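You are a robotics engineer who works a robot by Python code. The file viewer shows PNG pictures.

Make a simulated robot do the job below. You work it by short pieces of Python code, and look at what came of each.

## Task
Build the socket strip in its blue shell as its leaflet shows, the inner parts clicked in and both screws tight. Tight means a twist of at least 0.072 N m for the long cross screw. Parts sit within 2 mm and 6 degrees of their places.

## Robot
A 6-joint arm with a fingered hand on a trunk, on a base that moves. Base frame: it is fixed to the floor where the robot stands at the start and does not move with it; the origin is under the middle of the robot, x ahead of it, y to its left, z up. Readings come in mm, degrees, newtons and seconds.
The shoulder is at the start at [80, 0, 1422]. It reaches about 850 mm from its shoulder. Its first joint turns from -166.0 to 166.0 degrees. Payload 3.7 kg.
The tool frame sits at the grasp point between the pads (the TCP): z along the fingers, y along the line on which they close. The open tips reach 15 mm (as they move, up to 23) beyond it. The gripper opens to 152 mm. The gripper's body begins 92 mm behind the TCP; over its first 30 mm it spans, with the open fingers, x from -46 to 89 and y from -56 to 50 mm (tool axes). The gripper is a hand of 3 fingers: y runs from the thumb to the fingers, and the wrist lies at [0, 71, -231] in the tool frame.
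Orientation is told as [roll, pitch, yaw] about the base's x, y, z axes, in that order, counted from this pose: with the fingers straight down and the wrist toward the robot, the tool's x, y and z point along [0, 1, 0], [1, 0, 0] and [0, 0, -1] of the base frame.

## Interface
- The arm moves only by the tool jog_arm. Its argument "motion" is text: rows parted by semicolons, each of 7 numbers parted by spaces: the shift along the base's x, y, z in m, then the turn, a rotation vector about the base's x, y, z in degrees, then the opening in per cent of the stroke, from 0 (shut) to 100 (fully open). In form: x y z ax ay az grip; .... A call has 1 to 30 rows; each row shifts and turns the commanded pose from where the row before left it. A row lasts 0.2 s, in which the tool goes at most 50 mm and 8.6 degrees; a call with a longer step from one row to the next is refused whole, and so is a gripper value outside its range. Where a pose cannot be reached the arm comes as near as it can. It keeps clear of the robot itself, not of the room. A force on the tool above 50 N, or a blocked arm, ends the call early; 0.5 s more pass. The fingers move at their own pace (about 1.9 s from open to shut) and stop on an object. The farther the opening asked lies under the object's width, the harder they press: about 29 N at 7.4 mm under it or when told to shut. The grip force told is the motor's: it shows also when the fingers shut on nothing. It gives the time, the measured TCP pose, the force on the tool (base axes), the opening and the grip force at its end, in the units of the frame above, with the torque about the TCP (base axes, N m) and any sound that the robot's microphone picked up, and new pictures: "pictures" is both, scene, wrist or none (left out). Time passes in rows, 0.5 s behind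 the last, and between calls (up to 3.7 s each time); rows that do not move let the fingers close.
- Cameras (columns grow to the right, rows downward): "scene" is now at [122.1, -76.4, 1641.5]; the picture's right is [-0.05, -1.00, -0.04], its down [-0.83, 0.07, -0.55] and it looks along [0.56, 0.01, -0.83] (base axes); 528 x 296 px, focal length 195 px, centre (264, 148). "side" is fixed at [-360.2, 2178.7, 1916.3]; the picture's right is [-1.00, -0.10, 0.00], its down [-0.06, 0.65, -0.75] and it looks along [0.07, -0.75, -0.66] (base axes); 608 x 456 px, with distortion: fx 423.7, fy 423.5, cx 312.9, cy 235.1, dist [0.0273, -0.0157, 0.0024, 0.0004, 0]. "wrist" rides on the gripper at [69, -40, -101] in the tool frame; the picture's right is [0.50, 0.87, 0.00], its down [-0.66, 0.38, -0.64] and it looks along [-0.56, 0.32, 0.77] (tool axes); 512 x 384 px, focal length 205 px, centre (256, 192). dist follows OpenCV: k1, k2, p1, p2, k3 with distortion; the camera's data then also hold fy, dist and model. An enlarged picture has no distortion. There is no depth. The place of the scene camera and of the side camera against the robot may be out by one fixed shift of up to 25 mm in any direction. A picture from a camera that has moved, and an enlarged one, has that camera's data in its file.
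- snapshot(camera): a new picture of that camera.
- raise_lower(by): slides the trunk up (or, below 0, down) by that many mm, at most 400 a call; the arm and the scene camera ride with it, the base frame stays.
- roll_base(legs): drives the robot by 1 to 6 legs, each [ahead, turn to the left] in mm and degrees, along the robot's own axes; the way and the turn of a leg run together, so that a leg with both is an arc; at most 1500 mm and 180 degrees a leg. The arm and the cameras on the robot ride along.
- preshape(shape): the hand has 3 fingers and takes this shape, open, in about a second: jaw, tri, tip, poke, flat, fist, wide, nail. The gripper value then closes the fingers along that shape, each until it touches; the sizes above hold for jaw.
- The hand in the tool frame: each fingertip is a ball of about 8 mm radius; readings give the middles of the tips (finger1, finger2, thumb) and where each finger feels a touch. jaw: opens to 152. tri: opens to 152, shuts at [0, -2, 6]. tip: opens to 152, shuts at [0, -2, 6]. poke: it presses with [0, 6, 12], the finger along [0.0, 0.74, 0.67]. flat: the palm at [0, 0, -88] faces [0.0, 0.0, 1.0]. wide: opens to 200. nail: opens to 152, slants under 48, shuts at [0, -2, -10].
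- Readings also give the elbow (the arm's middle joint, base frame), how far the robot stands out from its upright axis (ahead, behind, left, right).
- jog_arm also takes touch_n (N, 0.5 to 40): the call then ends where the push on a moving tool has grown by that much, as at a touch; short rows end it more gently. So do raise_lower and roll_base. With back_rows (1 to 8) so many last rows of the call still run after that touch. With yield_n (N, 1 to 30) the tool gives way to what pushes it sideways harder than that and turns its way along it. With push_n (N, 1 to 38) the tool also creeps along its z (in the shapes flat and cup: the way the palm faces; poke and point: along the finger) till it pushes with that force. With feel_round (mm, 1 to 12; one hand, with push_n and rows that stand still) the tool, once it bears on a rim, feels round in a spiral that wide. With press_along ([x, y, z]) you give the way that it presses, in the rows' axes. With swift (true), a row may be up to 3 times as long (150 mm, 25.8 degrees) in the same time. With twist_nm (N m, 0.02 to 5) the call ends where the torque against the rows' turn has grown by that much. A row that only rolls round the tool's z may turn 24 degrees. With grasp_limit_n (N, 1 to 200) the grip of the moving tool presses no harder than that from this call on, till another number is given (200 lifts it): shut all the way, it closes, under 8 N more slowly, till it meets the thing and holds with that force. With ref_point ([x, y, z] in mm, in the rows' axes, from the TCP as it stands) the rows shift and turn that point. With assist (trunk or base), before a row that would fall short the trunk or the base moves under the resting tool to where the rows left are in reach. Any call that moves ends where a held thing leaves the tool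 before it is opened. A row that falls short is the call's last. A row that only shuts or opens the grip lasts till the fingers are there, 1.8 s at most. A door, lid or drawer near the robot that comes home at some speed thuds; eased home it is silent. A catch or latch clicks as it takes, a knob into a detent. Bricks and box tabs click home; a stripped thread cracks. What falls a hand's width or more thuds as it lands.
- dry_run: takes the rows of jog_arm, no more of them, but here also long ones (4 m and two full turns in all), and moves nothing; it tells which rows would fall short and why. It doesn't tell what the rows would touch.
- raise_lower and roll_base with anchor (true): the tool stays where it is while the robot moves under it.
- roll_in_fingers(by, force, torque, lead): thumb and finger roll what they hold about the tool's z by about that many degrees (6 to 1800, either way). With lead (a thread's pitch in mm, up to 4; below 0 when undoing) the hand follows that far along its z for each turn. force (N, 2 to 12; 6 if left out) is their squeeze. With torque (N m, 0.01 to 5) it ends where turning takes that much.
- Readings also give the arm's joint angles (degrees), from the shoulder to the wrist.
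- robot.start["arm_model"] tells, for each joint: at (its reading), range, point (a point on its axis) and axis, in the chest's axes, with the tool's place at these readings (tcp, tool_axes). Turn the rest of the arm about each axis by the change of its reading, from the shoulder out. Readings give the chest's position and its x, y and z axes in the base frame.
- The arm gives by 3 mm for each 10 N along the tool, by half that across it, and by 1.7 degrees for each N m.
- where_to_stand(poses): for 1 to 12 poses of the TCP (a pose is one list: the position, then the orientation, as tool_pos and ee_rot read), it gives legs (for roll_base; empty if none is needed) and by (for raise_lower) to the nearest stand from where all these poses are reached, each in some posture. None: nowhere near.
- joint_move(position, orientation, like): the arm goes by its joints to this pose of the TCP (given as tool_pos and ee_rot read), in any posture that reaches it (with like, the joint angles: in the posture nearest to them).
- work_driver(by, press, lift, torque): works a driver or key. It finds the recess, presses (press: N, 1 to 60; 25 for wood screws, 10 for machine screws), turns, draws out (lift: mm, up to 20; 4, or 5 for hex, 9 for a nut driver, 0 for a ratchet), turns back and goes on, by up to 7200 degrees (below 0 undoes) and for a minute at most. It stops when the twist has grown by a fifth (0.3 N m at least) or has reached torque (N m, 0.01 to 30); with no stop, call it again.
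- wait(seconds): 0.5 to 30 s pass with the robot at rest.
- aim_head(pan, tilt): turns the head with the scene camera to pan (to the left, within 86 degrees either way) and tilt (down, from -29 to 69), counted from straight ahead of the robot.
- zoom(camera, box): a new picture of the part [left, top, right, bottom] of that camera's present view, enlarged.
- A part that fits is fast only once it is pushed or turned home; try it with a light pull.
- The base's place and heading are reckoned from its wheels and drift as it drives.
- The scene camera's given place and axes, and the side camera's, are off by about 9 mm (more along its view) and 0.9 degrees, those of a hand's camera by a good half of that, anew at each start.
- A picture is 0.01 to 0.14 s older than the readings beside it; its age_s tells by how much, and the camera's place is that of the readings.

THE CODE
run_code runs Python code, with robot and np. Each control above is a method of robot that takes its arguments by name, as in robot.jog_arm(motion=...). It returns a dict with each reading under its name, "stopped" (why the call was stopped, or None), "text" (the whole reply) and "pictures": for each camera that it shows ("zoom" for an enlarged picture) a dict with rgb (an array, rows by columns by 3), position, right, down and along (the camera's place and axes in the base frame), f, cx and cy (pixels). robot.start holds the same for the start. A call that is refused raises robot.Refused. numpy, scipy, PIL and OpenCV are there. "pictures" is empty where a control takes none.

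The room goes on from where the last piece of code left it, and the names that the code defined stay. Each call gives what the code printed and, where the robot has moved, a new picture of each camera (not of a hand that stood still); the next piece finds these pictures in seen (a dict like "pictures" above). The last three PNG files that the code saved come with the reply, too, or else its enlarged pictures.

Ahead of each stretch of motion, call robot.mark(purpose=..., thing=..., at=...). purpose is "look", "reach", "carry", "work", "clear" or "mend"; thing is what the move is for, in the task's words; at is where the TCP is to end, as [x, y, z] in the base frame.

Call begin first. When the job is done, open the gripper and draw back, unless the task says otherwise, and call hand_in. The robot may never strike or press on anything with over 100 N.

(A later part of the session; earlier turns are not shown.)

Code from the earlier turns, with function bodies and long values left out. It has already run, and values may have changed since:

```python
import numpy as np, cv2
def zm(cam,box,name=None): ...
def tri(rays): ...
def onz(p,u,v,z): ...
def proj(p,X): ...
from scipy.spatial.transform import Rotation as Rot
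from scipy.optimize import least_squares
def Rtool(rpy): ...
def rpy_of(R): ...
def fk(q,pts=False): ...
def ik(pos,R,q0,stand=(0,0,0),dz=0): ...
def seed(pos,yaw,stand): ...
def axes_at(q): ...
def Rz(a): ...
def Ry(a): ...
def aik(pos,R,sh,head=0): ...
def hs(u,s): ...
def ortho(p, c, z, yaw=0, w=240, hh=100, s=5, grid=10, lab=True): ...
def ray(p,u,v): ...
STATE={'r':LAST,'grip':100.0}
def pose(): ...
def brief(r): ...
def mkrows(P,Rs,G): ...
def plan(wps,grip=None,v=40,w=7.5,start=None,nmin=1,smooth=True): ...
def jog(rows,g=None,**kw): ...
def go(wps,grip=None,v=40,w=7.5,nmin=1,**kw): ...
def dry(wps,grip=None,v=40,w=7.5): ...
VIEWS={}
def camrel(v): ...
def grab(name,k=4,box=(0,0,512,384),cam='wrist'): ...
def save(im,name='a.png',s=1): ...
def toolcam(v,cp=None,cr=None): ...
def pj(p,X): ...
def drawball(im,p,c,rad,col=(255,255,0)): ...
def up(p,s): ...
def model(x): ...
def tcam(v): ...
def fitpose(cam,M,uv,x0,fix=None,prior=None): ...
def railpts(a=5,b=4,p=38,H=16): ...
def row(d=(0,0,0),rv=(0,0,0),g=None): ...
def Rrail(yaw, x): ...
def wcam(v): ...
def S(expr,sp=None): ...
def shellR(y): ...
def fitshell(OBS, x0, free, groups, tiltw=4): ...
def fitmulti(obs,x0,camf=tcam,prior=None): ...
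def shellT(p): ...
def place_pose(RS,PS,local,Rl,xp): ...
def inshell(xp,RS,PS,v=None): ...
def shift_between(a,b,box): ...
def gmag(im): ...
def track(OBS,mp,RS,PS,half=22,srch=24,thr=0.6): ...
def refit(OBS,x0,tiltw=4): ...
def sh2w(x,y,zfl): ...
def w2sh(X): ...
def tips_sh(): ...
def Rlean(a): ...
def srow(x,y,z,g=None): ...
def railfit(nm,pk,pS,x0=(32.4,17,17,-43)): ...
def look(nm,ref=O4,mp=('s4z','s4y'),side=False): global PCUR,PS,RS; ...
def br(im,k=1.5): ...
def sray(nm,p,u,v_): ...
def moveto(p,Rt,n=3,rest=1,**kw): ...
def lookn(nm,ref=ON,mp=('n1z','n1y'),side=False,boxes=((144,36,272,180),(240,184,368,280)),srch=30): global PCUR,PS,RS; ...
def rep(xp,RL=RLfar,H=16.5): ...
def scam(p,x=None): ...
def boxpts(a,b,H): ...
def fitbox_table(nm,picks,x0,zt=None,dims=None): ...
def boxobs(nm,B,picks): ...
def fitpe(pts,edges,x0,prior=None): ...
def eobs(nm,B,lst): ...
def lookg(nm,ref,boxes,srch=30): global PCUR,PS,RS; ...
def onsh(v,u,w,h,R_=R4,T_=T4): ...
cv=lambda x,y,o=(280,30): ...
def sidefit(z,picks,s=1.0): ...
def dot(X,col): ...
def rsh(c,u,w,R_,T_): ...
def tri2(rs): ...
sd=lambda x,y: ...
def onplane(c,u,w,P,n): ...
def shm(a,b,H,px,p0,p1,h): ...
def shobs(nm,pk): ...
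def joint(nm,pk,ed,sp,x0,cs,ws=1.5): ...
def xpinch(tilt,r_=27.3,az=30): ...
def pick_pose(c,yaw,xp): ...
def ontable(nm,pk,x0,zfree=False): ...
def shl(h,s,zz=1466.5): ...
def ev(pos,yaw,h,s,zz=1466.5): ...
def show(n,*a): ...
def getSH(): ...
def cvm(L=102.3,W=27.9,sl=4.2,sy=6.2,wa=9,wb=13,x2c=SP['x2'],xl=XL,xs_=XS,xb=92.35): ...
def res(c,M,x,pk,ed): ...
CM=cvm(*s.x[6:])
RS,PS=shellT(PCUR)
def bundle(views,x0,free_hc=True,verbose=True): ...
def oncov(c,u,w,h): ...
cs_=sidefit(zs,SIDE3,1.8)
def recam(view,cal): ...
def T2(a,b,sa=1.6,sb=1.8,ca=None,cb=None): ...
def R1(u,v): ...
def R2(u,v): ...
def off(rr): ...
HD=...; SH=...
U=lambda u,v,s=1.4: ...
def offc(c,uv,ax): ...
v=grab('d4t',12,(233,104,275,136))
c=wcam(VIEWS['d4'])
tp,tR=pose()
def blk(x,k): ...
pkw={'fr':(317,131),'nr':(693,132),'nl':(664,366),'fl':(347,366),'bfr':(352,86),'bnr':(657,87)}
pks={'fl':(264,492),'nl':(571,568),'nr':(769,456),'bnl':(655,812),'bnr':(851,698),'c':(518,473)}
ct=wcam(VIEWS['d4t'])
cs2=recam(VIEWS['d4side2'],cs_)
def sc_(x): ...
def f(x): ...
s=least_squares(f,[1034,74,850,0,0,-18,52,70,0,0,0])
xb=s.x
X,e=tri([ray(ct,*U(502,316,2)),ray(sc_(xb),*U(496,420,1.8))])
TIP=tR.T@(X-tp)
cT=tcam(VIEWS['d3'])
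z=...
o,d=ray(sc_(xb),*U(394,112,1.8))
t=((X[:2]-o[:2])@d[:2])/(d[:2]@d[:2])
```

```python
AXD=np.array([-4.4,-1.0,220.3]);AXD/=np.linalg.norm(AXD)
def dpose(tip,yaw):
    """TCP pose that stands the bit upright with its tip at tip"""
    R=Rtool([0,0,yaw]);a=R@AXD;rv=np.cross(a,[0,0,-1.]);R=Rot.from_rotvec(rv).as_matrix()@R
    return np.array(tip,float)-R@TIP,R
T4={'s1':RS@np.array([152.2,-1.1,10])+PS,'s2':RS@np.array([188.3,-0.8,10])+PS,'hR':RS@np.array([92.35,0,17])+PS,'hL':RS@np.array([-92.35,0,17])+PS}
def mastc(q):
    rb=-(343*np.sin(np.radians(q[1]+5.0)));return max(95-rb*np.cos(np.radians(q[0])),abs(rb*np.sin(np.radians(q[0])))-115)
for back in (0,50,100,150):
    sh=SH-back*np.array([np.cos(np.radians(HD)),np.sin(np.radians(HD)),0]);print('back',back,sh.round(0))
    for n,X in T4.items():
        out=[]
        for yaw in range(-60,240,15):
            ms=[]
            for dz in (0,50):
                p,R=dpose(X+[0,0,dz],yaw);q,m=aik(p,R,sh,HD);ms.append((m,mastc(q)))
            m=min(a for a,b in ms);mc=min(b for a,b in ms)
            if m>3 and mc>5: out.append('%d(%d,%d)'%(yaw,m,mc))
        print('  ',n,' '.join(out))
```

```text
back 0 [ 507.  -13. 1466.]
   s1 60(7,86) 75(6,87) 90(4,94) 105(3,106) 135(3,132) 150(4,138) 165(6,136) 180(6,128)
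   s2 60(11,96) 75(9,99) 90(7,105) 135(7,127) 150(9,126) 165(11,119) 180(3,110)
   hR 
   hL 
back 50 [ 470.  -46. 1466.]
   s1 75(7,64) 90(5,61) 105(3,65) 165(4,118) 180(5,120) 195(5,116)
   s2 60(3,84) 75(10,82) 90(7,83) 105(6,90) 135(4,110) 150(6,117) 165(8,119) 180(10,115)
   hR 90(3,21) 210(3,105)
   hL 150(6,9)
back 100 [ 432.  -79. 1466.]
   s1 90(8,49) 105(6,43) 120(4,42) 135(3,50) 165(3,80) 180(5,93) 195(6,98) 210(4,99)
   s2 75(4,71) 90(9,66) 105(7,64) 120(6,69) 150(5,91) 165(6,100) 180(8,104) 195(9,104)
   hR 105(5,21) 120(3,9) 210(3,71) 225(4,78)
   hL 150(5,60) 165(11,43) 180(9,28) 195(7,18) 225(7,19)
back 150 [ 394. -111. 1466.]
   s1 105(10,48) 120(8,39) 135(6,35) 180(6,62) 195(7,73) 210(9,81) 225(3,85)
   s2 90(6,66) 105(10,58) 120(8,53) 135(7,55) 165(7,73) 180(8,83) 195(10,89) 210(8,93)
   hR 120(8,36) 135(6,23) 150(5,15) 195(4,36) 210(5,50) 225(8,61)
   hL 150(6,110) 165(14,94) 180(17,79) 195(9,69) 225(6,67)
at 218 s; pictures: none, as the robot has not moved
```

```python
hv=np.array([np.cos(np.radians(HD)),np.sin(np.radians(HD)),0])
for back in (150,200,250,300,350):
    sh=SH-back*hv;print('back',back,sh.round(0))
    for yaw in (105,120,132,150,165,180,195):
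        out=[]
        for n,X in T4.items():
            ms=[]
            for dz in (0,50):
                p,R=dpose(X+[0,0,dz],yaw);q,m=aik(p,R,sh,HD)
                ms.append((m,mastc(q),q) if q is not None else (m,0,np.zeros(7)))
            m=min(a[0] for a in ms);mc=min(a[1] for a in ms);q=ms[1][2]
            out.append('%s m%d c%d [%d %d %d %d %d %d]'%(n,m,mc,*q[[0,1,3,4,5,6]]))
        print('  ',yaw,' | '.join(out))
print(robot.start['arm_model'])
```

```text
back 150 [ 394. -111. 1466.]
   105 s1 m10 c48 [45 -13 136 -38 -104 -126] | s2 m10 c58 [56 -13 136 -34 -99 -134] | hR m0 c51 [29 -9 135 -44 -115 -117] | hL m-17 c161 [-2 8 113 -49 -132 -93]
   120 s1 m8 c39 [48 -16 138 -31 -95 -138] | s2 m8 c53 [59 -15 138 -25 -91 -147] | hR m8 c36 [30 -12 137 -39 -106 -127] | hL m-9 c145 [-3 6 117 -48 -124 -104]
   132 s1 m6 c35 [51 -18 140 -23 -89 -149] | s2 m7 c54 [63 -17 139 -16 -85 -159] | hR m7 c25 [32 -15 139 -33 -99 -136] | hL m-3 c131 [-4 4 120 -46 -118 -112]
   150 s1 m2 c39 [58 -19 141 -8 -82 -169] | s2 m-7 c63 [70 -18 140 -1 -82 179] | hR m5 c15 [36 -18 141 -21 -89 -152] | hL m6 c110 [-3 0 124 -40 -108 -124]
   165 s1 m0 c49 [64 -20 141 4 -81 171] | s2 m7 c73 [76 -17 139 12 -84 161] | hR m2 c16 [42 -19 142 -9 -84 -169] | hL m14 c94 [-2 -1 127 -34 -100 -136]
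   180 s1 m6 c62 [71 -19 140 17 -85 153] | s2 m8 c83 [82 -16 138 24 -89 145] | hR m0 c24 [49 -20 143 4 -83 172] | hL m17 c79 [0 -4 129 -25 -93 -148]
   195 s1 m7 c73 [75 -17 139 28 -93 138] | s2 m10 c89 [85 -13 136 33 -97 132] | hR m4 c36 [55 -19 142 17 -87 154] | hL m9 c69 [3 -5 131 -14 -88 -162]
back 200 [ 357. -144. 1466.]
   105 s1 m5 c72 [37 -6 130 -42 -109 -121] | s2 m9 c71 [45 -7 131 -38 -105 -127] | hR m-3 c91 [23 -2 127 -46 -118 -114] | hL m-15 c208 [-1 16 102 -47 -130 -90]
   120 s1 m13 c58 [38 -9 133 -35 -101 -132] | s2 m13 c60 [47 -10 133 -31 -96 -138] | hR m5 c74 [24 -5 130 -41 -109 -123] | hL m-7 c192 [-3 14 106 -46 -122 -101]
   132 s1 m11 c50 [40 -11 135 -29 -94 -141] | s2 m11 c55 [50 -12 135 -24 -90 -149] | hR m11 c62 [25 -7 133 -36 -103 -132] | hL m-1 c179 [-3 11 109 -45 -116 -110]
   150 s1 m9 c43 [45 -14 137 -16 -86 -159] | s2 m3 c54 [56 -14 137 -10 -84 -168] | hR m11 c47 [28 -10 135 -26 -93 -147] | hL m8 c158 [-3 8 114 -40 -106 -123]
   165 s1 m-4 c45 [50 -15 137 -4 -83 -176] | s2 m-2 c59 [61 -14 137 2 -83 174] | hR m9 c39 [32 -12 137 -15 -87 -161] | hL m16 c142 [-1 6 117 -33 -98 -135]
   180 s1 m5 c51 [56 -15 137 8 -83 166] | s2 m10 c67 [67 -13 136 15 -86 157] | hR m-6 c39 [37 -13 138 -2 -85 -178] | hL m22 c129 [0 3 120 -25 -92 -148]
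   195 s1 m10 c61 [61 -13 136 20 -88 150] | s2 m11 c75 [71 -11 135 26 -92 142] | hR m6 c44 [43 -13 138 10 -86 165] | hL m9 c119 [3 2 122 -15 -87 -162]
back 250 [ 319. -177. 1466.]
   105 s1 m1 c106 [30 0 123 -43 -113 -116] | s2 m5 c97 [38 -1 125 -41 -109 -121] | hR m-4 c134 [20 4 119 -47 -119 -110] | hL m-11 c255 [-1 24 89 -44 -126 -86]
   120 s1 m10 c91 [31 -2 126 -38 -104 -127] | s2 m14 c84 [39 -4 128 -35 -100 -132] | hR m3 c117 [19 2 122 -42 -111 -120] | hL m-4 c239 [-2 21 94 -45 -119 -98]
   132 s1 m16 c80 [32 -4 128 -33 -98 -136] | s2 m16 c75 [41 -6 130 -29 -94 -142] | hR m9 c104 [20 0 125 -38 -105 -129] | hL m2 c225 [-3 19 97 -43 -112 -107]
   150 s1 m15 c67 [36 -7 131 -22 -89 -152] | s2 m12 c66 [45 -8 132 -16 -87 -159] | hR m18 c87 [23 -3 128 -29 -96 -143] | hL m11 c205 [-2 16 103 -39 -103 -121]
   165 s1 m4 c62 [40 -8 132 -10 -85 -167] | s2 m-3 c65 [49 -9 133 -4 -84 -175] | hR m15 c76 [26 -5 130 -19 -90 -156] | hL m18 c190 [-1 13 107 -33 -96 -133]
   180 s1 m-3 c63 [45 -9 133 1 -83 175] | s2 m4 c68 [54 -9 133 7 -84 167] | hR m0 c71 [30 -6 131 -7 -86 -171] | hL m24 c176 [0 11 110 -25 -90 -146]
   195 s1 m12 c68 [49 -8 132 14 -86 159] | s2 m14 c75 [59 -8 132 19 -88 152] | hR m0 c71 [34 -6 131 4 -86 172] | hL m10 c167 [2 9 112 -15 -85 -161]
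back 300 [ 281. -210. 1466.]
   105 s1 m0 c145 [26 7 114 -44 -114 -112] | s2 m3 c131 [32 5 117 -43 -111 -117] | hR m-4 c177 [17 12 109 -46 -119 -106] | hL m-6 c303 [-1 33 74 -41 -121 -80]
   120 s1 m8 c129 [26 4 118 -40 -106 -123] | s2 m11 c116 [33 2 120 -37 -103 -128] | hR m3 c161 [17 9 113 -43 -111 -117] | hL m0 c286 [-2 30 79 -42 -114 -94]
   132 s1 m14 c117 [27 2 120 -35 -100 -132] | s2 m17 c106 [34 0 123 -32 -97 -137] | hR m9 c148 [17 7 116 -39 -105 -125] | hL m6 c273 [-2 27 84 -42 -108 -104]
   150 s1 m22 c102 [30 0 124 -25 -91 -147] | s2 m18 c93 [37 -2 125 -21 -89 -153] | hR m18 c130 [19 4 119 -30 -96 -140] | hL m15 c252 [-2 24 90 -38 -99 -118]
   165 s1 m10 c93 [33 -2 125 -15 -86 -161] | s2 m3 c87 [41 -3 127 -10 -85 -168] | hR m18 c118 [21 2 122 -21 -90 -153] | hL m22 c237 [-1 21 94 -33 -92 -131]
   180 s1 m-5 c89 [37 -3 126 -3 -84 -177] | s2 m-3 c86 [45 -4 127 1 -84 175] | hR m4 c110 [25 1 123 -11 -86 -167] | hL m26 c223 [0 19 98 -25 -86 -145]
   195 s1 m5 c90 [41 -2 126 8 -84 166] | s2 m11 c89 [49 -3 127 13 -86 160] | hR m-5 c107 [28 0 124 0 -85 177] | hL m12 c214 [2 17 101 -15 -82 -159]
back 350 [ 243. -243. 1466.]
   105 s1 m0 c186 [22 14 104 -44 -114 -107] | s2 m2 c169 [27 11 108 -43 -112 -112] | hR m-3 c222 [15 19 97 -45 -118 -101] | hL m0 c354 [-1 44 53 -37 -114 -73]
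   120 s1 m8 c170 [22 11 108 -41 -106 -119] | s2 m10 c154 [28 8 112 -39 -104 -123] | hR m4 c206 [14 16 102 -43 -110 -113] | hL m6 c337 [-2 40 61 -40 -108 -88]
   132 s1 m14 c158 [23 9 111 -36 -100 -128] | s2 m16 c142 [29 6 114 -34 -98 -132] | hR m10 c192 [15 14 105 -39 -104 -122] | hL m12 c323 [-2 37 67 -40 -102 -99]
   150 s1 m22 c141 [25 6 115 -27 -92 -143] | s2 m23 c127 [31 4 118 -24 -90 -148] | hR m19 c174 [16 11 110 -32 -95 -136] | hL m20 c301 [-2 32 75 -38 -94 -115]
   165 s1 m14 c130 [28 4 117 -18 -86 -157] | s2 m9 c118 [34 2 120 -14 -85 -162] | hR m22 c161 [18 9 112 -23 -89 -149] | hL m27 c284 [-1 29 80 -33 -87 -128]
   180 s1 m0 c124 [31 3 119 -7 -83 -172] | s2 m-6 c114 [38 2 121 -2 -83 -178] | hR m7 c152 [21 8 114 -13 -85 -164] | hL m29 c271 [0 27 84 -25 -81 -142]
   195 s1 m0 c122 [34 3 119 4 -83 171] | s2 m5 c114 [41 2 120 9 -84 166] | hR m-7 c147 [24 7 115 -1 -83 -179] | hL m13 c261 [2 25 87 -16 -77 -158]
{'at': [50.91, 61.54, 0.0, 33.34, -36.89, -117.65, -65.13], 'range': [[-164.0, 164.0], [-66.0, 124.0], [0.0, 0.0], [2.0, 147.0], [-164.0, 164.0], [-115.0, 55.0], [-172.0, 172.0]], 'point': [[79.7, 66.4, 91.9], [79.7, 62.1, -6.3], [136.4, -9.8, -52.0], [279.5, -189.3, -127.1], [334.0, -257.5, -152.0], [445.8, -394.3, -130.8], [399.1, -398.2, -182.9]], 'axis': [[0.0002, -0.0438, -0.999], [-0.7761, -0.63, 0.0275], [0.0, 0.0, 0.0], [-0.7761, -0.63, 0.0275], [0.6283, -0.7688, 0.119], [-0.653, -0.438, 0.6178], [-0.6662, -0.0558, -0.7437]], 'slides': [False, False, False, False, False, False, False], 'tcp': [367.8, -404.8, -358.8], 'tool_axes': [[-0.0521, 0.9982, -0.0282], [0.9981, 0.0512, -0.0336], [-0.0321, -0.0299, -0.999]]}
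at 218 s; pictures: none, as the robot has not moved
```

```python
p,R=dpose([0,0,0],150);E150=rpy_of(R);print(E150,p)
wps=[([1018,100,1058],[0.4,-0.2,135]),([930,112,1058],[0.5,-0.5,142]),([845,105,1025],E150)]
rows,Y,g=plan(wps,0,v=32)
for y in Y:
    q,m=aik(y[:3],Rtool(y[3:]),SH,HD);print(y.round(0),None if q is None else q.round(0),round(m),round(mastc(q)))
print(robot.dry_run(motion='; '.join(rows))['text'])
# clearance of driver, fingers and camera from the leaflet's board
A0,A1=np.array([790,46,790.]),np.array([942,21,1045.]);ev_=np.array([-np.sin(np.radians(9.3)),-np.cos(np.radians(9.3)),0])
BRD=np.array([A0+(A1-A0)*a+ev_*b for a in np.linspace(0,1,40) for b in np.linspace(0,400,60)])
from scipy.spatial import cKDTree
KT=cKDTree(BRD)
def hand_pts():
    P=[(np.array([-1-0.02*z,0,z]),4 if z>62 else 33) for z in range(-70,146,8)]
    for a in (30,150,270):
        u=np.array([np.cos(np.radians(a)),np.sin(np.radians(a)),0])
        P+=[(u*32+[0,0,6],12),(u*48+[0,0,-10],12),(u*60+[0,0,-38],12)]
    P+=[(np.array([82,-48,-107.]),24),(np.array([0,0,-110.]),62)];return P
HP=hand_pts()
def clear(p,R): return min(KT.query(p+R@a)[0]-r for a,r in HP)
print([int(clear(y[:3],Rtool(y[3:]))) for y in Y])
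print([int(clear(Y[-1,:3]-hv*k,Rtool(Y[-1,3:]))) for k in range(0,281,20)])
```

```text
[  1.14  -0.26 150.  ] [ -0.44  -1.88 142.13]
[1034.   72. 1007.    0.   -0.  132.] [  25.   38.    0.   65.  -35.  -84. -118.] 31 305
[1030.   79. 1020.    0.   -0.  133.] [  24.   37.    0.   68.  -35.  -86. -120.] 29 306
[1021.   92. 1044.    0.   -0.  134.] [  22.   37.    0.   74.  -35.  -91. -123.] 24 308
[1002.  102. 1057.    0.   -0.  136.] [  21.   35.    0.   81.  -35.  -95. -126.] 20 301
[ 973.  106. 1058.    0.   -0.  139.] [  19.   30.    0.   89.  -35.  -98. -129.] 17 283
[ 944.  110. 1057.    0.   -0.  141.] [  17.   26.    0.   97.  -35. -101. -131.] 14 264
[ 915.  111. 1052.    1.   -0.  143.] [  16.   21.    0.  104.  -35. -102. -133.] 13 241
[ 887.  108. 1041.    1.   -0.  146.] [  14.   16.    0.  109.  -35. -102. -134.] 13 216
[ 859.  106. 1030.    1.   -0.  149.] [  13.   11.    0.  114.  -35. -101. -135.] 14 189
[ 845.  105. 1025.    1.   -0.  150.] [  12.    9.    0.  117.  -35. -101. -135.] 14 175
every row is in reach
fingertips at the last pose, as now bent (base frame): [[819.0, 91.0, 1019.0], [844.0, 131.0, 1019.0], [871.0, 89.0, 1020.0]]
[38, 42, 56, 60, 58, 56, 52, 50, 51, 53]
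[53, 50, 46, 46, 52, 62, 73, 84, 95, 106, 117, 128, 139, 150, 161]
at 218 s; pictures: scene, wrist, side
```

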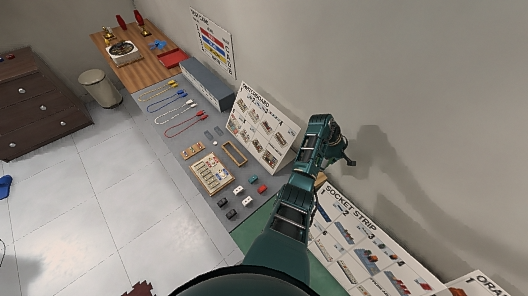

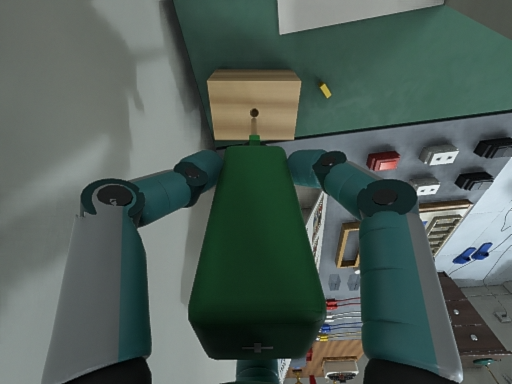

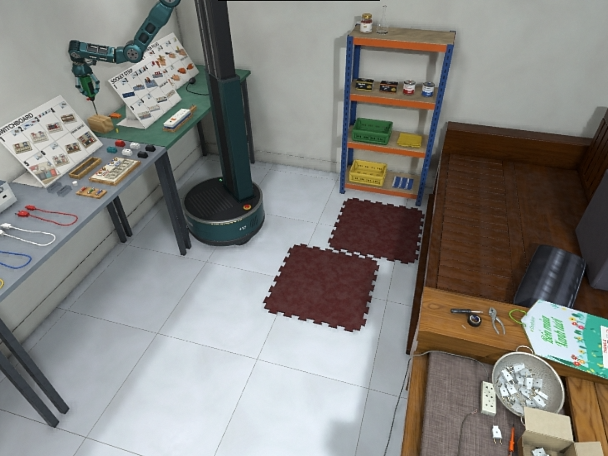

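```python
z=robot.zoom(camera='side',box=[160,130,440,340])['pictures']['zoom'];save(z['rgb'],'a.png',1.8)
cz=recam(z,cs_)
im=cv2.resize(z['rgb'],None,fx=1.8,fy=1.8)
for c0,col in ((np.array([450.5,-63.5]),(255,255,0)),(np.array([450.5,-63.5])-280*hv[:2],(255,0,0))):
    pts=np.array([[c0[0]+305*np.cos(a),c0[1]+305*np.sin(a),0] for a in np.linspace(0,2*np.pi,60)])
    cv2.polylines(im,[((pj(cz,pts)+.5)*1.8).astype(np.int32)],True,col,1)
save(im,'a.png')
```

```text
at 218 s; pictures: a.png
```

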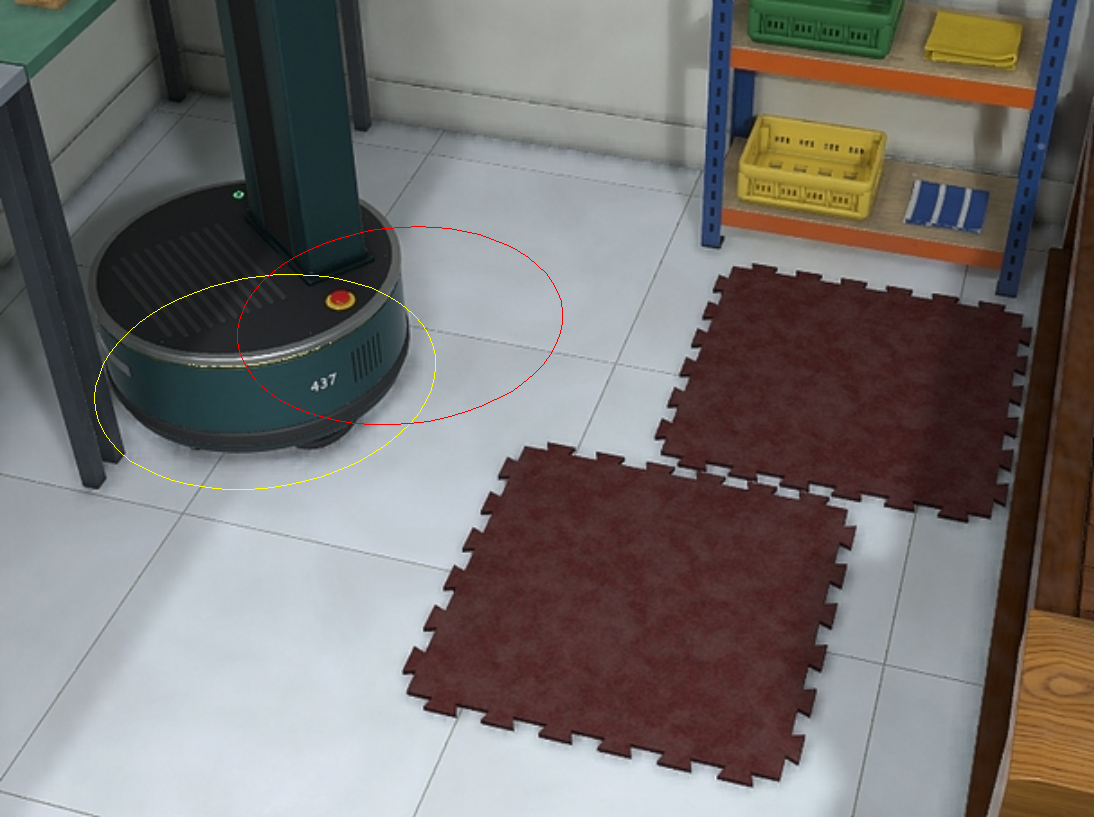

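```python
robot.mark(purpose='carry',thing='electric driver',at=[604,-196,970])
r=jog(rows)
print(r['stopped'])
if r['stopped'] is None and np.linalg.norm(np.array(r['tool_pos'])-Y[-1,:3])<8:
    r=robot.roll_base(legs=[[-280,0]]); STATE['r']=r; brief(r)
    SH,HD=getSH();print(SH,HD)
    v=grab('e1',3,(85,0,427,256)); save(v['rgb'],'a.png',1)
```

```text
time_s: 219.9
tool_pos: [843.9, 106.2, 1024.0]
ee_rot: [1.1, -0.2, 149.5]
force: [0.9, -0.2, -4.2]
ft_torque: [0.04, 0.0, 0.04]
grip_width: 44.6
grip_force: 29.5
fingertips: [[25.0, 13.6, 6.1], [-21.7, 13.0, 5.5], [-0.6, -30.5, 5.3]]
touch: [[22.6, 10.3, 5.9], [-18.0, 10.1, 4.3], [2.3, -27.0, 5.0]]
joint angles: [11.6, 8.0, 0.0, 117.3, -34.8, -100.9, -135.0]
joints allow a turn about the tool's z of: [20.0, -40.0]
None
time_s: 222.4
tool_pos: [635.9, -80.2, 1024.2]
ee_rot: [1.1, -0.2, 149.2]
force: [0.6, -0.1, -1.9]
ft_torque: [0.01, 0.03, 0.02]
grip_width: 44.9
grip_force: 28.9
fingertips: [[25.0, 13.6, 6.1], [-21.7, 13.0, 5.5], [-0.6, -30.5, 5.3]]
touch: [[21.9, 9.2, 5.6], [-17.2, 10.1, 4.4], [1.6, -27.1, 4.5]]
joint angles: [11.7, 8.0, 0.0, 117.3, -34.7, -100.9, -135.0]
[ 301.79 -193.24 1464.9 ] 40.4
at 222 s; pictures: scene, wrist, side, a.png
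```

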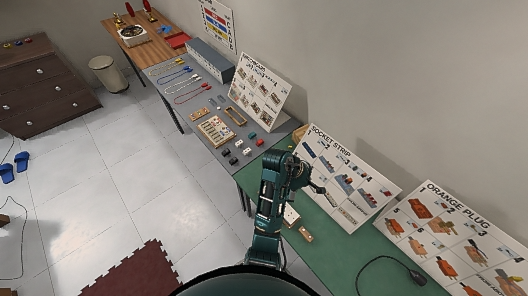

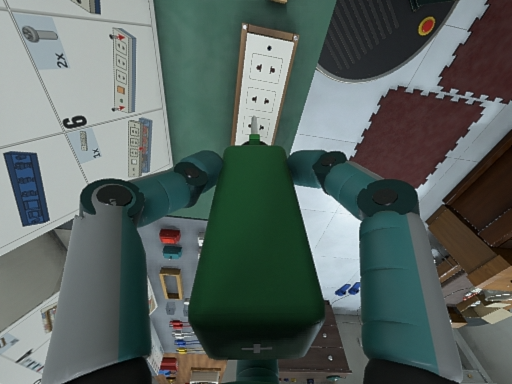

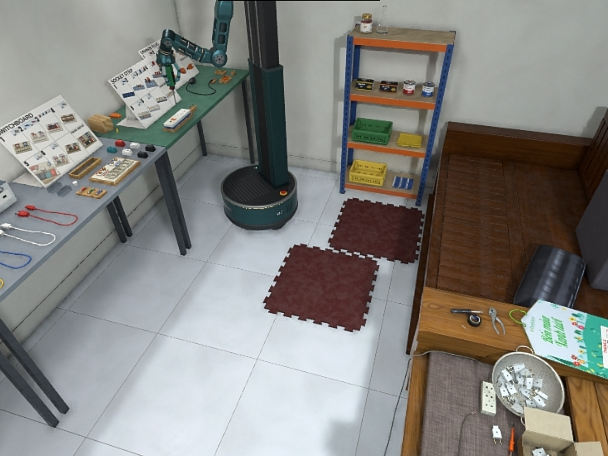

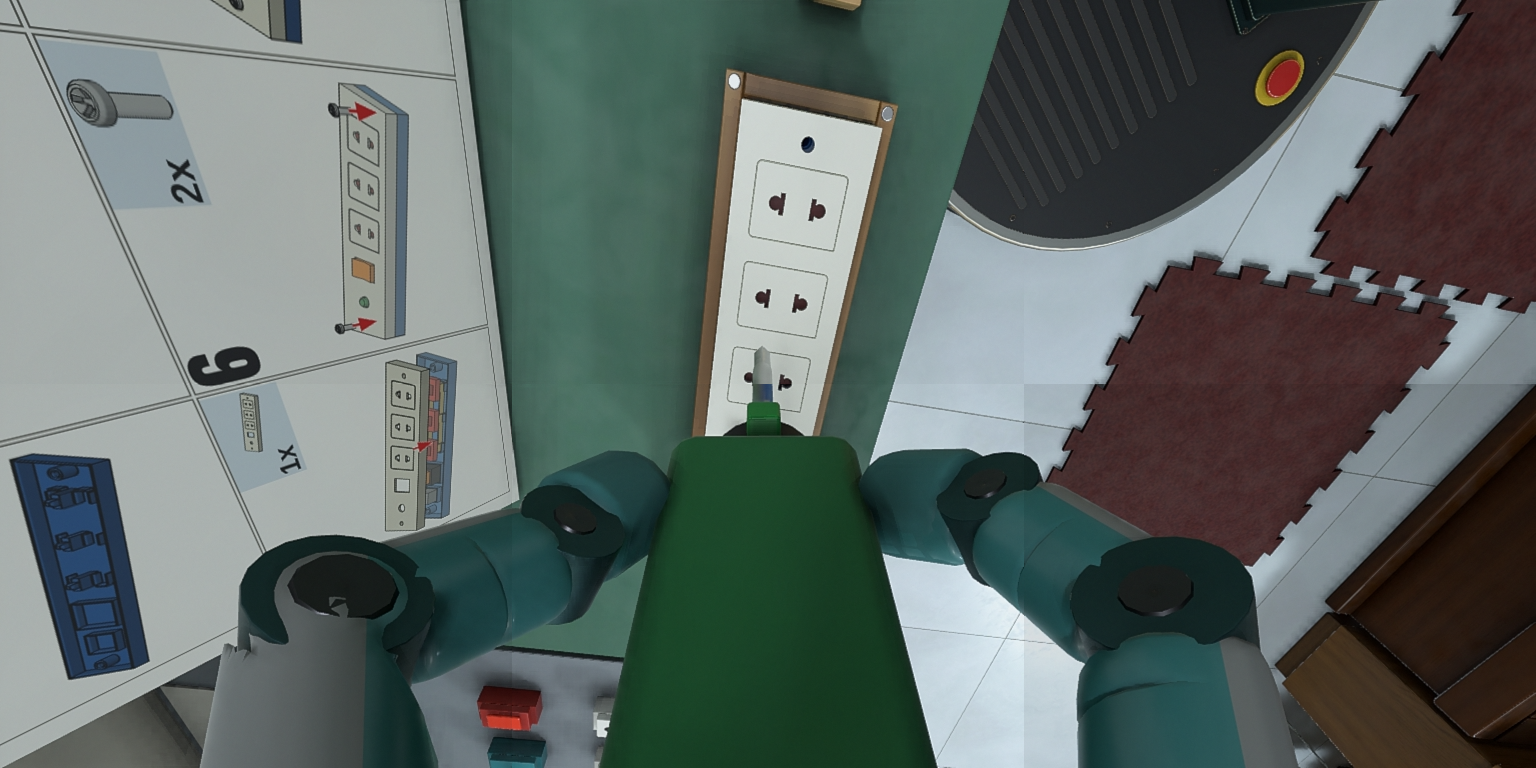

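```python
v=grab('e1z',6,(221,18,306,146)); save(v['rgb'],'a.png',1.4)
print(CM)
```

```text
{'--': array([-102.26,  -28.03,    0.  ]), '-+': array([-102.26,   28.03,    0.  ]), '++': array([102.26,  28.03,   0.  ]), '+-': array([102.26, -28.03,   0.  ]), 'h+': array([92.35,  0.  ,  0.  ]), 'h-': array([-92.35,   0.  ,   0.  ]), 'lamp': array([-70.96,   0.  ,   0.  ]), 'w+-': array([-32.35, -12.8 ,   0.  ]), 'w++': array([-32.35,  12.8 ,   0.  ]), 'w-+': array([-49.54,  12.8 ,   0.  ]), 'w--': array([-49.54, -12.8 ,   0.  ]), 's1++': array([-1.59,  5.59,  0.  ]), 's1+-': array([-1.59, -5.59,  0.  ]), 's1-+': array([-9.92,  5.59,  0.  ]), 's1--': array([-9.92, -5.59,  0.  ]), 's2++': array([36.41,  5.59,  0.  ]), 's2+-': array([36.41, -5.59,  0.  ]), 's2-+': array([28.08,  5.59,  0.  ]), 's2--': array([28.08, -5.59,  0.  ]), 's3++': array([74.41,  5.59,  0.  ]), 's3+-': array([74.41, -5.59,  0.  ]), 's3-+': array([66.08,  5.59,  0.  ]), 's3--': array([66.08, -5.59,  0.  ]), 'b--': array([-102.26,  -28.03,   16.  ]), 'b-+': array([-102.26,   28.03,   16.  ]), 'b++': array([102.26,  28.03,  16.  ]), 'b+-': array([102.26, -28.03,  16.  ])}
at 222 s; pictures: a.png
```

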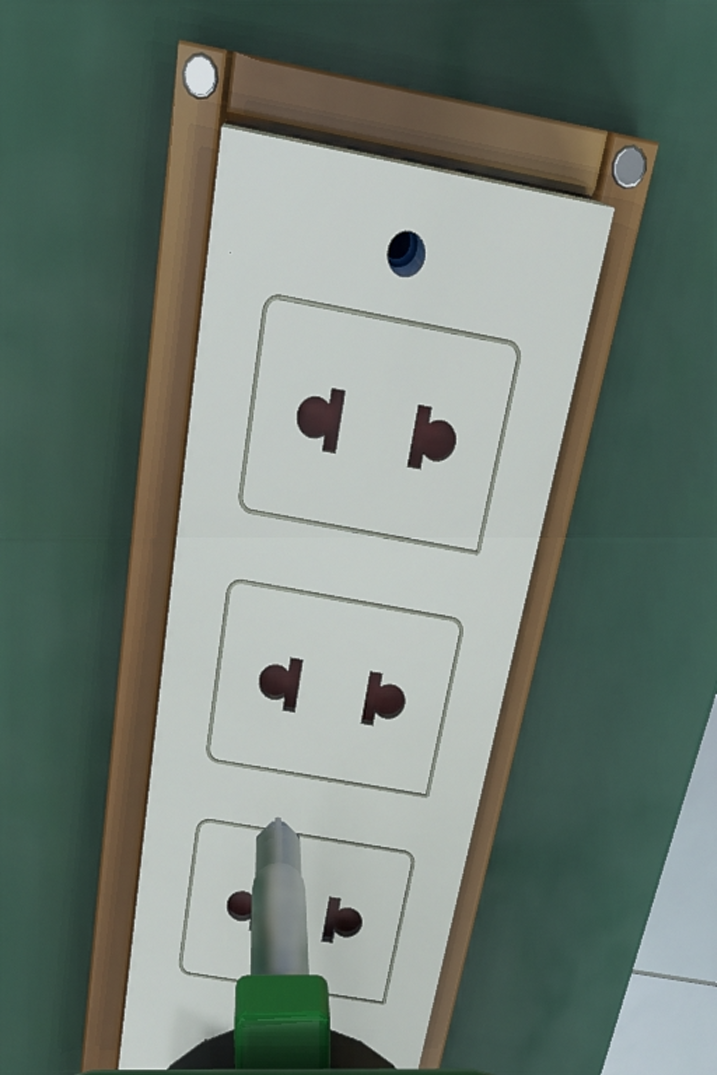

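```python
def coverfit(nm,pk,s,ed=(),x0=None,tw=1.0,zw=0.0):
    c=wcam(VIEWS[nm]);x0=np.array([631.5,-45.9,822,0,0,-10.1]) if x0 is None else x0
    def W(x,m): return Rot.from_rotvec([x[3],x[4],0],degrees=True).as_matrix()@Rz(x[5]-90)@np.array([m[0],m[1],-m[2]])+x[:3]
    def f(x):
        e=[]
        for k,uv in pk.items(): e+=list(pj(c,W(x,CM[k]))-U(*uv,s))
        for A_,B_,u,v_ in ed:
            a,b=pj(c,np.array([W(x,CM[A_]),W(x,CM[B_])]));t=(b-a)/np.linalg.norm(b-a);u,v_=U(u,v_,s);e.append(t[0]*(v_-a[1])-t[1]*(u-a[0]))
        return np.r_[e,x[3:5]*tw,(x[2]-x0[2])*zw]
    q=least_squares(f,x0,loss='soft_l1');print('cover',q.x.round(2),q.fun.round(1));return q.x,(lambda m:W(q.x,m))
xc,CW=coverfit('e1z',{'++':(222,126),'+-':(614,209),'h+':(406,254),'s3++':(345,390),'s3-+':(335,453),'s3+-':(418,405),'s3--':(408,467),'s2++':(303,659),'s2-+':(295,712),'s2+-':(371,672),'s2--':(361,723),'s1+-':(329,897),'s1--':(322,941)},1.4,ed=[('++','-+',120,1060),('+-','--',422,1060)])
tp,tR=pose()
print('tip',(tp+tR@TIP).round(1),'axis',(tR@AXD).round(3),'tip px',((pj(wcam(VIEWS['e1z']),tp+tR@TIP)+.5)*1.4-.5).round(1))
TG={'hR':CW([92.35,0,0]),'hL':CW([-92.35,0,0]),'s1':CW([152.2,-1.1,5.7]),'s2':CW([188.3,-0.8,5.7])}
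for k,v in TG.items(): print(k,v.round(1))
```

```text
cover [632.6  -48.78 822.61   0.48   0.32 -10.14] [-0.1  0.8  0.2 -0.5  0.1 -0.4  0.2  0.3  0.3  0.3  0.3 -0.4 -0.6 -0.1  0.1  0.2 -0.1  0.2 -0.4 -0.7  0.   0.4  0.6 -0.3 -0.2  0.3 -0.  -0.9  0.5
  0.3  0. ]
tip [636.6 -78.3 882.1] axis [ 0.  0. -1.] tip px [276.  833.2]
hR [ 616.3 -139.7  821.9]
hL [648.9  42.1 823.3]
s1 [ 604.7 -198.4  815.8]
s2 [ 598.6 -233.9  815.5]
at 222 s; pictures: none, as the robot has not moved
```

```python
v=grab('e1t',12,(233,104,275,136))
save(np.hstack([VIEWS['d4t']['rgb'][:,128:384],v['rgb'][:,128:384]]),'a.png',2)
print([VIEWS[n][k] for n in('d4t','e1t') for k in('f','cx','cy')])
v=grab('e1f',2)
a=VIEWS['d3']['rgb'].astype(float);b=v['rgb'].astype(float)
save(np.clip(128+2*(a-b),0,255).astype(np.uint8),'b.png')
```

```text
[2457.5, 275.8, 1055.3, 2457.5, 275.8, 1055.3]
at 222 s; pictures: a.png, b.png
```

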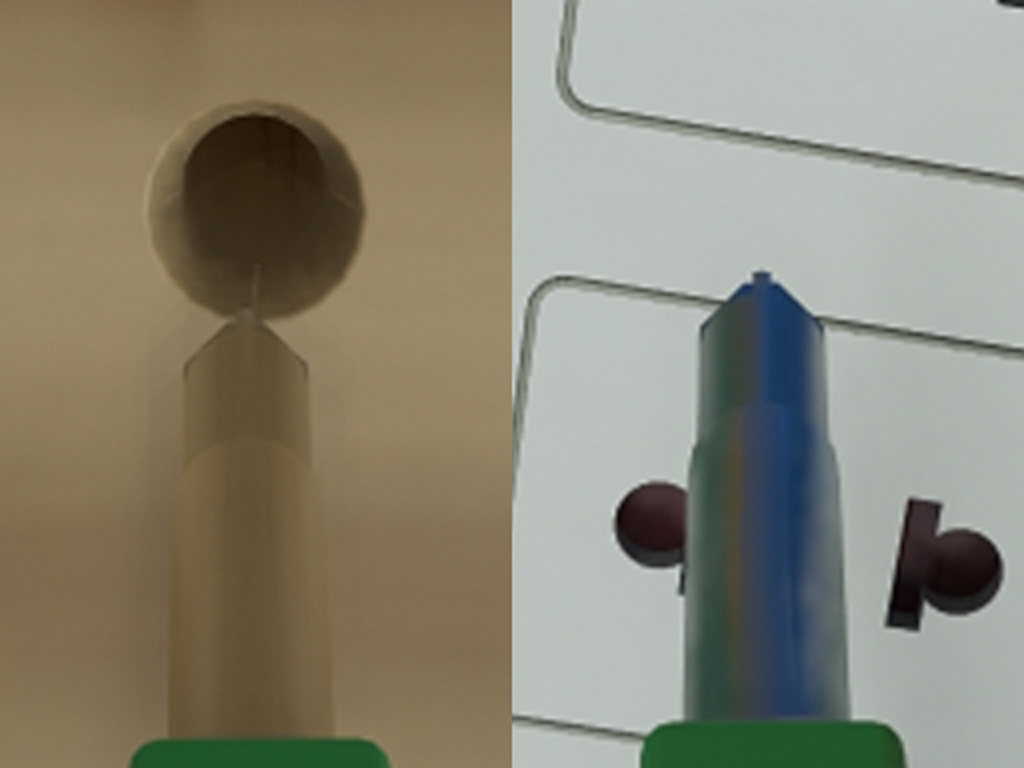

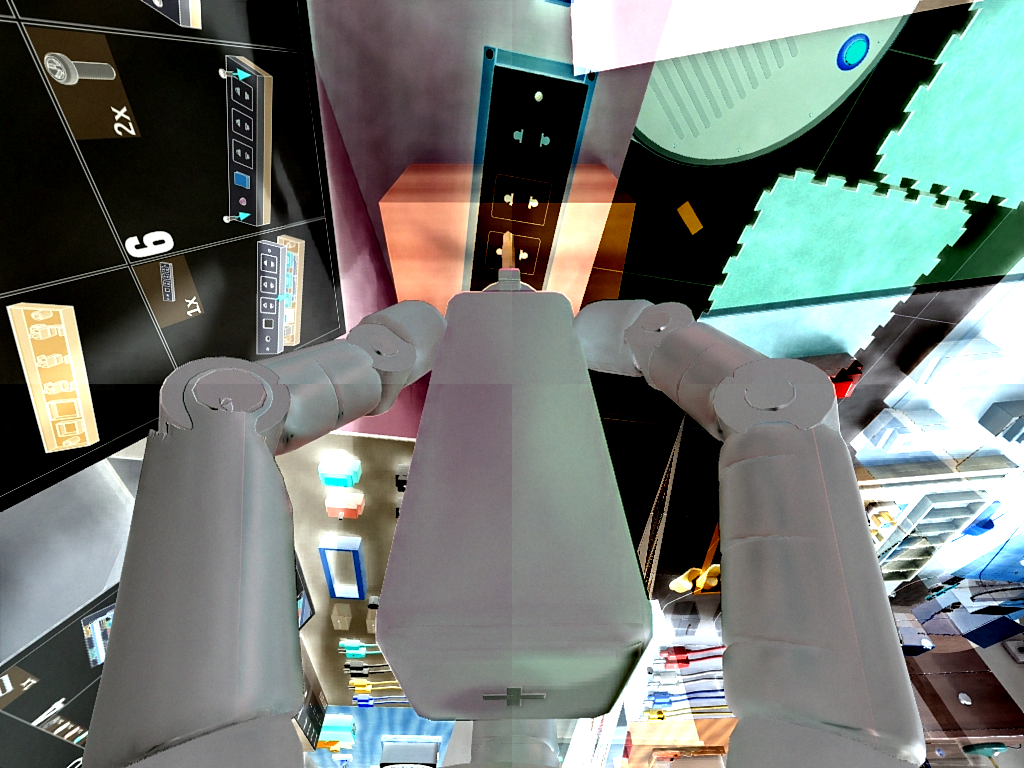

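```python
PIV=np.array([-1.96,0.52,5.0])
def settip(nm,u,v,s=2,zt=142.06):
    global TIP,AXD
    TIP=onz(tcam(VIEWS[nm]),*U(u,v,s),zt);AXD=(TIP-PIV)/np.linalg.norm(TIP-PIV);print('TIP',TIP.round(2),'lean',np.degrees(AXD[:2]).round(2))
settip('d4t',502,316);settip('e1t',506,279)
p,R=dpose(TG['s1']+[0,0,14],150)
pm=(pose()[0]+p)/2+[0,0,12]
robot.mark(purpose='reach',thing='first cross screw',at=[float(a) for a in (p-[0,0,14]).round(0)])
rows,Y,g=plan([(pm,rpy_of(R)),(p,rpy_of(R))],0,v=24)
print(Y.round(1));t=robot.dry_run(motion='; '.join(rows))['text'];print(t)
if 'every row is in reach' in t:
    r=jog(rows)
    v=grab('f1',6,(212,66,297,130)); save(v['rgb'],'a.png',2)
    z=robot.zoom(camera='side',box=[174,92,204,115])['pictures']['zoom']; VIEWS['f1side']=z
    save(z['rgb'],'b.png',1.8)
```

```text
TIP [ -4.59  -0.07 142.06] lean [-1.1  -0.25]
TIP [ -2.94  -0.79 142.06] lean [-0.41 -0.55]
[[ 635.9  -80.2 1024.2    1.1   -0.2  149.2]
 [ 633.1  -90.9 1021.7    1.    -0.3  149.3]
 [ 627.4 -112.4 1016.6    0.7   -0.4  149.6]
 [ 621.8 -133.6 1010.8    0.5   -0.5  149.9]
 [ 616.6 -153.4 1001.6    0.4   -0.5  150. ]
 [ 611.6 -172.2  989.8    0.4   -0.5  150. ]
 [ 606.7 -190.9  977.8    0.4   -0.5  150. ]
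 [ 604.2 -200.3  971.9    0.4   -0.5  150. ]]
every row is in reach
fingertips at the last pose, as now bent (base frame): [[580.0, -215.0, 966.0], [604.0, -175.0, 967.0], [631.0, -216.0, 966.0]]
time_s: 224.3
tool_pos: [604.6, -198.8, 972.1]
ee_rot: [0.3, -0.4, 149.9]
force: [0.5, -0.4, -3.2]
ft_torque: [0.01, -0.01, 0.01]
grip_width: 44.6
grip_force: 28.5
fingertips: [[25.0, 13.6, 6.1], [-21.7, 13.0, 5.5], [-0.6, -30.5, 5.3]]
touch: [[23.3, 10.3, 5.4], [-18.1, 9.4, 4.7], [1.5, -26.8, 5.9]]
joint angles: [33.6, -6.8, 0.0, 122.3, -22.9, -82.8, -147.1]
joints allow a turn about the tool's z of: [50.0, -20.0]
at 224 s; pictures: scene, wrist, side, a.png, b.png
```

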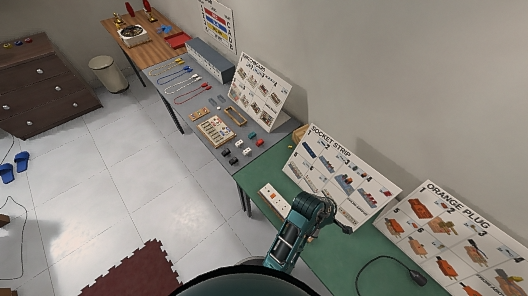

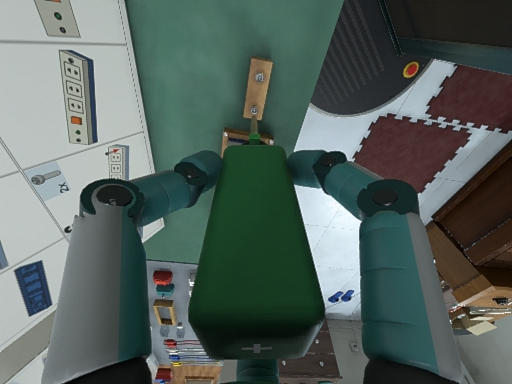

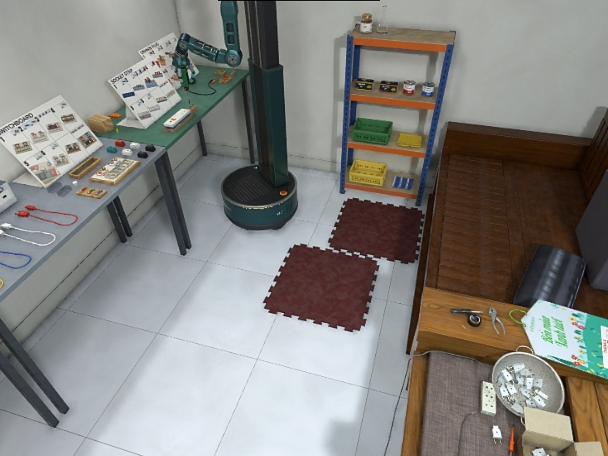

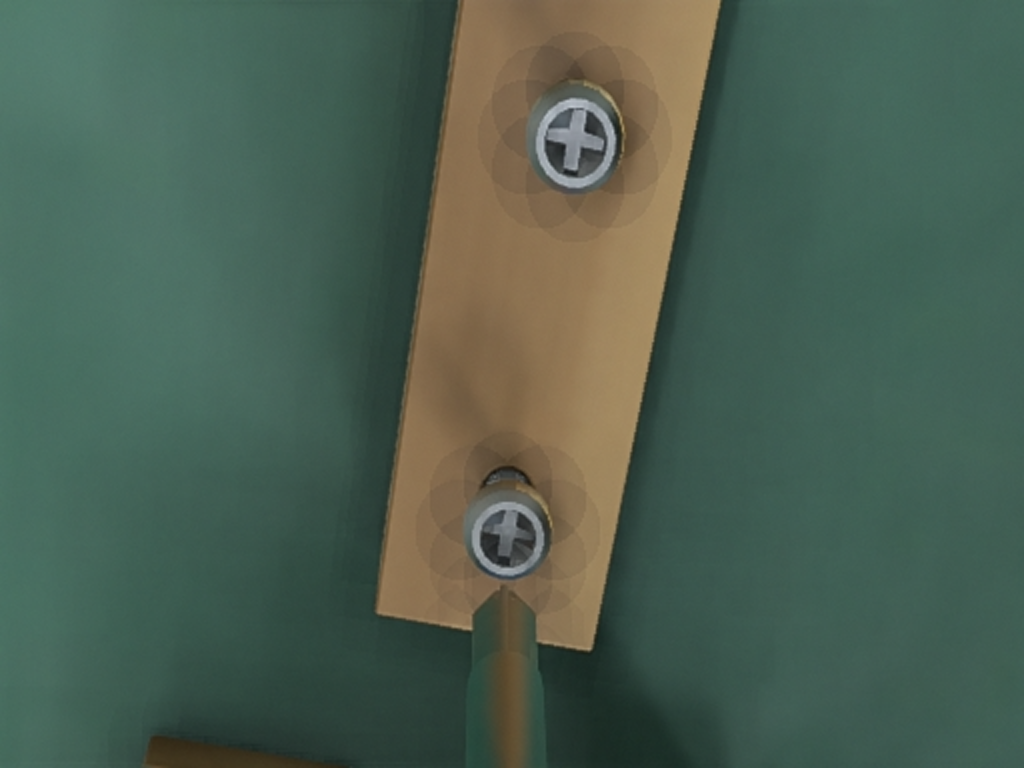

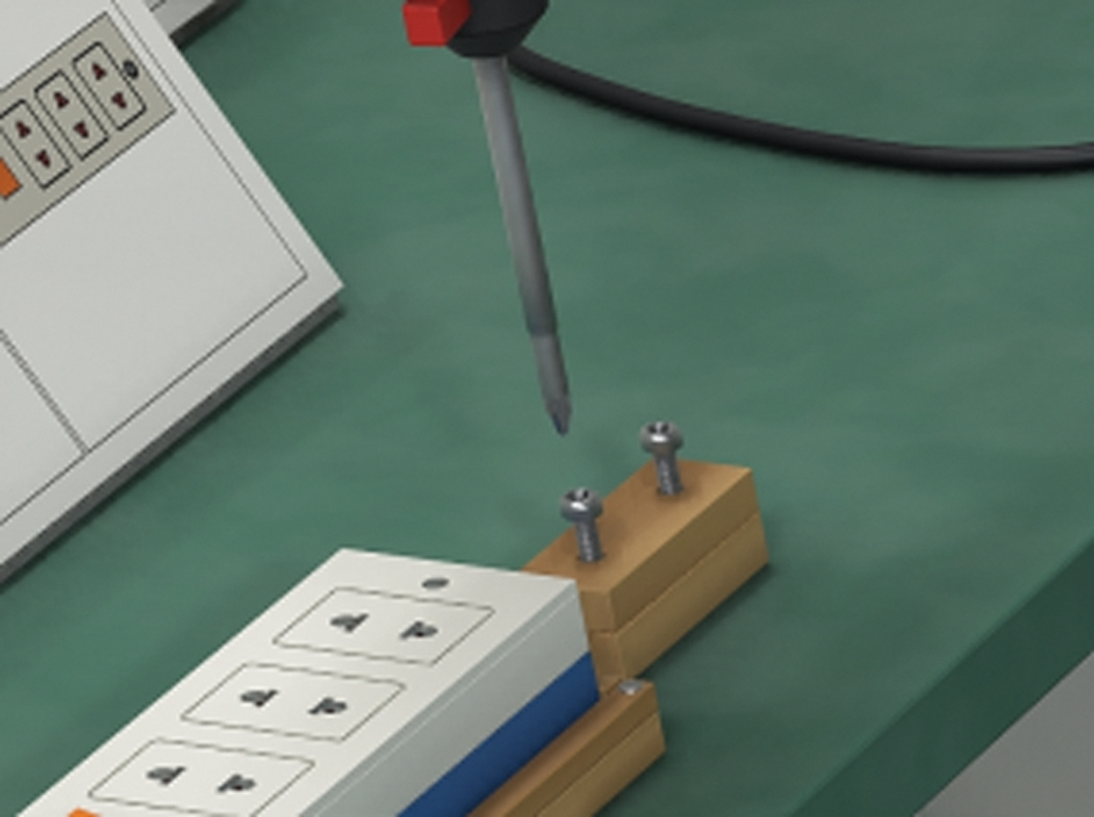

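```python
settip('f1',504,589)
def relpos(nw,sw,uvw,ns,uvs_tip,uvs,ss=1.8,ref=None):
    tp,tR=VIEWS[nw]['tp'],VIEWS[nw]['tR'];T=tp+tR@TIP if ref is None else ref
    c=recam(VIEWS[ns],cs_);o,d=ray(c,*U(*uvs_tip,ss));c['position']=c['position']+(T-(o+d*((T-o)@d)))
    X,e=tri([ray(wcam(VIEWS[nw]),*U(*uvw,sw)),ray(c,*U(*uvs,ss))]);print('target',X.round(1),e,'minus tip',(X-T).round(2));return X,X-T,c
X1,d1,cS=relpos('f1',2,(508,537),'f1side',(562,434),(581,494))
X2,d2,_=relpos('f1',2,(575,143),'f1side',(562,434),(661,428));print(np.linalg.norm(X1-X2))
o,d=ray(cS,*U(490,60,1.8));T=X1-d1;t=((T[:2]-o[:2])@d[:2])/(d[:2]@d[:2]);print('shank top',(o+t*d-T).round(2),'axis by hand',(pose()[1]@AXD).round(3))
```

```text
TIP [ -2.47  -1.18 142.06] lean [-0.21 -0.71]
target [ 604.8 -197.9  816.2] [0.4, 0.4] minus tip [ -0.83  -0.48 -13.81]
target [ 598.4 -233.2  816.1] [0.5, 0.5] minus tip [ -7.28 -35.81 -13.94]
35.907847198297226
shank top [-0.89 -0.38 82.78] axis by hand [ 0. -0. -1.]
at 224 s; pictures: none, as the robot has not moved
```

```python
r=jog([row((-0.5,-0.3,-5),g=0),row((-0.3,-0.2,-3.8),g=0)])
v=grab('f2',6,(212,66,297,130))
robot.mark(purpose='work',thing='first cross screw',at=[604,-199,978])
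r=robot.work_driver(by=360,press=6,lift=20); STATE['r']=r; brief(r)
v2=grab('f3',6,(212,66,297,130)); save(np.hstack([v['rgb'][:,128:384],v2['rgb'][:,128:384]]),'a.png',2)
z=robot.zoom(camera='side',box=[174,92,204,115])['pictures']['zoom']; VIEWS['f3side']=z
save(z['rgb'],'b.png',1.8)
```

```text
time_s: 225.2
tool_pos: [604.4, -200.1, 962.6]
ee_rot: [0.4, -0.3, 150.0]
force: [1.0, -0.7, -3.2]
ft_torque: [0.01, -0.01, -0.02]
grip_width: 44.6
grip_force: 28.9
fingertips: [[25.0, 13.6, 6.1], [-21.7, 13.0, 5.5], [-0.6, -30.5, 5.3]]
touch: [[23.5, 10.2, 6.0], [-17.9, 9.8, 4.7], [1.9, -27.5, 4.1]]
joint angles: [33.7, -7.2, 0.0, 120.7, -23.1, -80.9, -146.4]
joints allow a turn about the tool's z of: [60.0, -20.0]
time_s: 309.4
tool_pos: [606.2, -198.0, 995.1]
ee_rot: [1.5, -0.3, 149.9]
force: [0.4, -0.3, -3.0]
mean force: [-0.03, 0.12, -3.19]
ft_torque: [0.0, -0.02, 0.02]
grip_width: 44.7
grip_force: 28.4
fingertips: [[25.0, 13.6, 6.1], [-20.3, 11.7, 3.9], [-0.6, -30.5, 5.3]]
touch: [[23.6, 10.0, 5.7], [-17.4, 9.8, 4.7], [1.8, -27.4, 5.3]]
joint angles: [32.5, -4.6, 0.0, 125.4, -24.1, -88.3, -148.8]
turned: 0.0
stopped: nothing hangs on the bit
at 309 s; pictures: scene, wrist, side, a.png, b.png
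```

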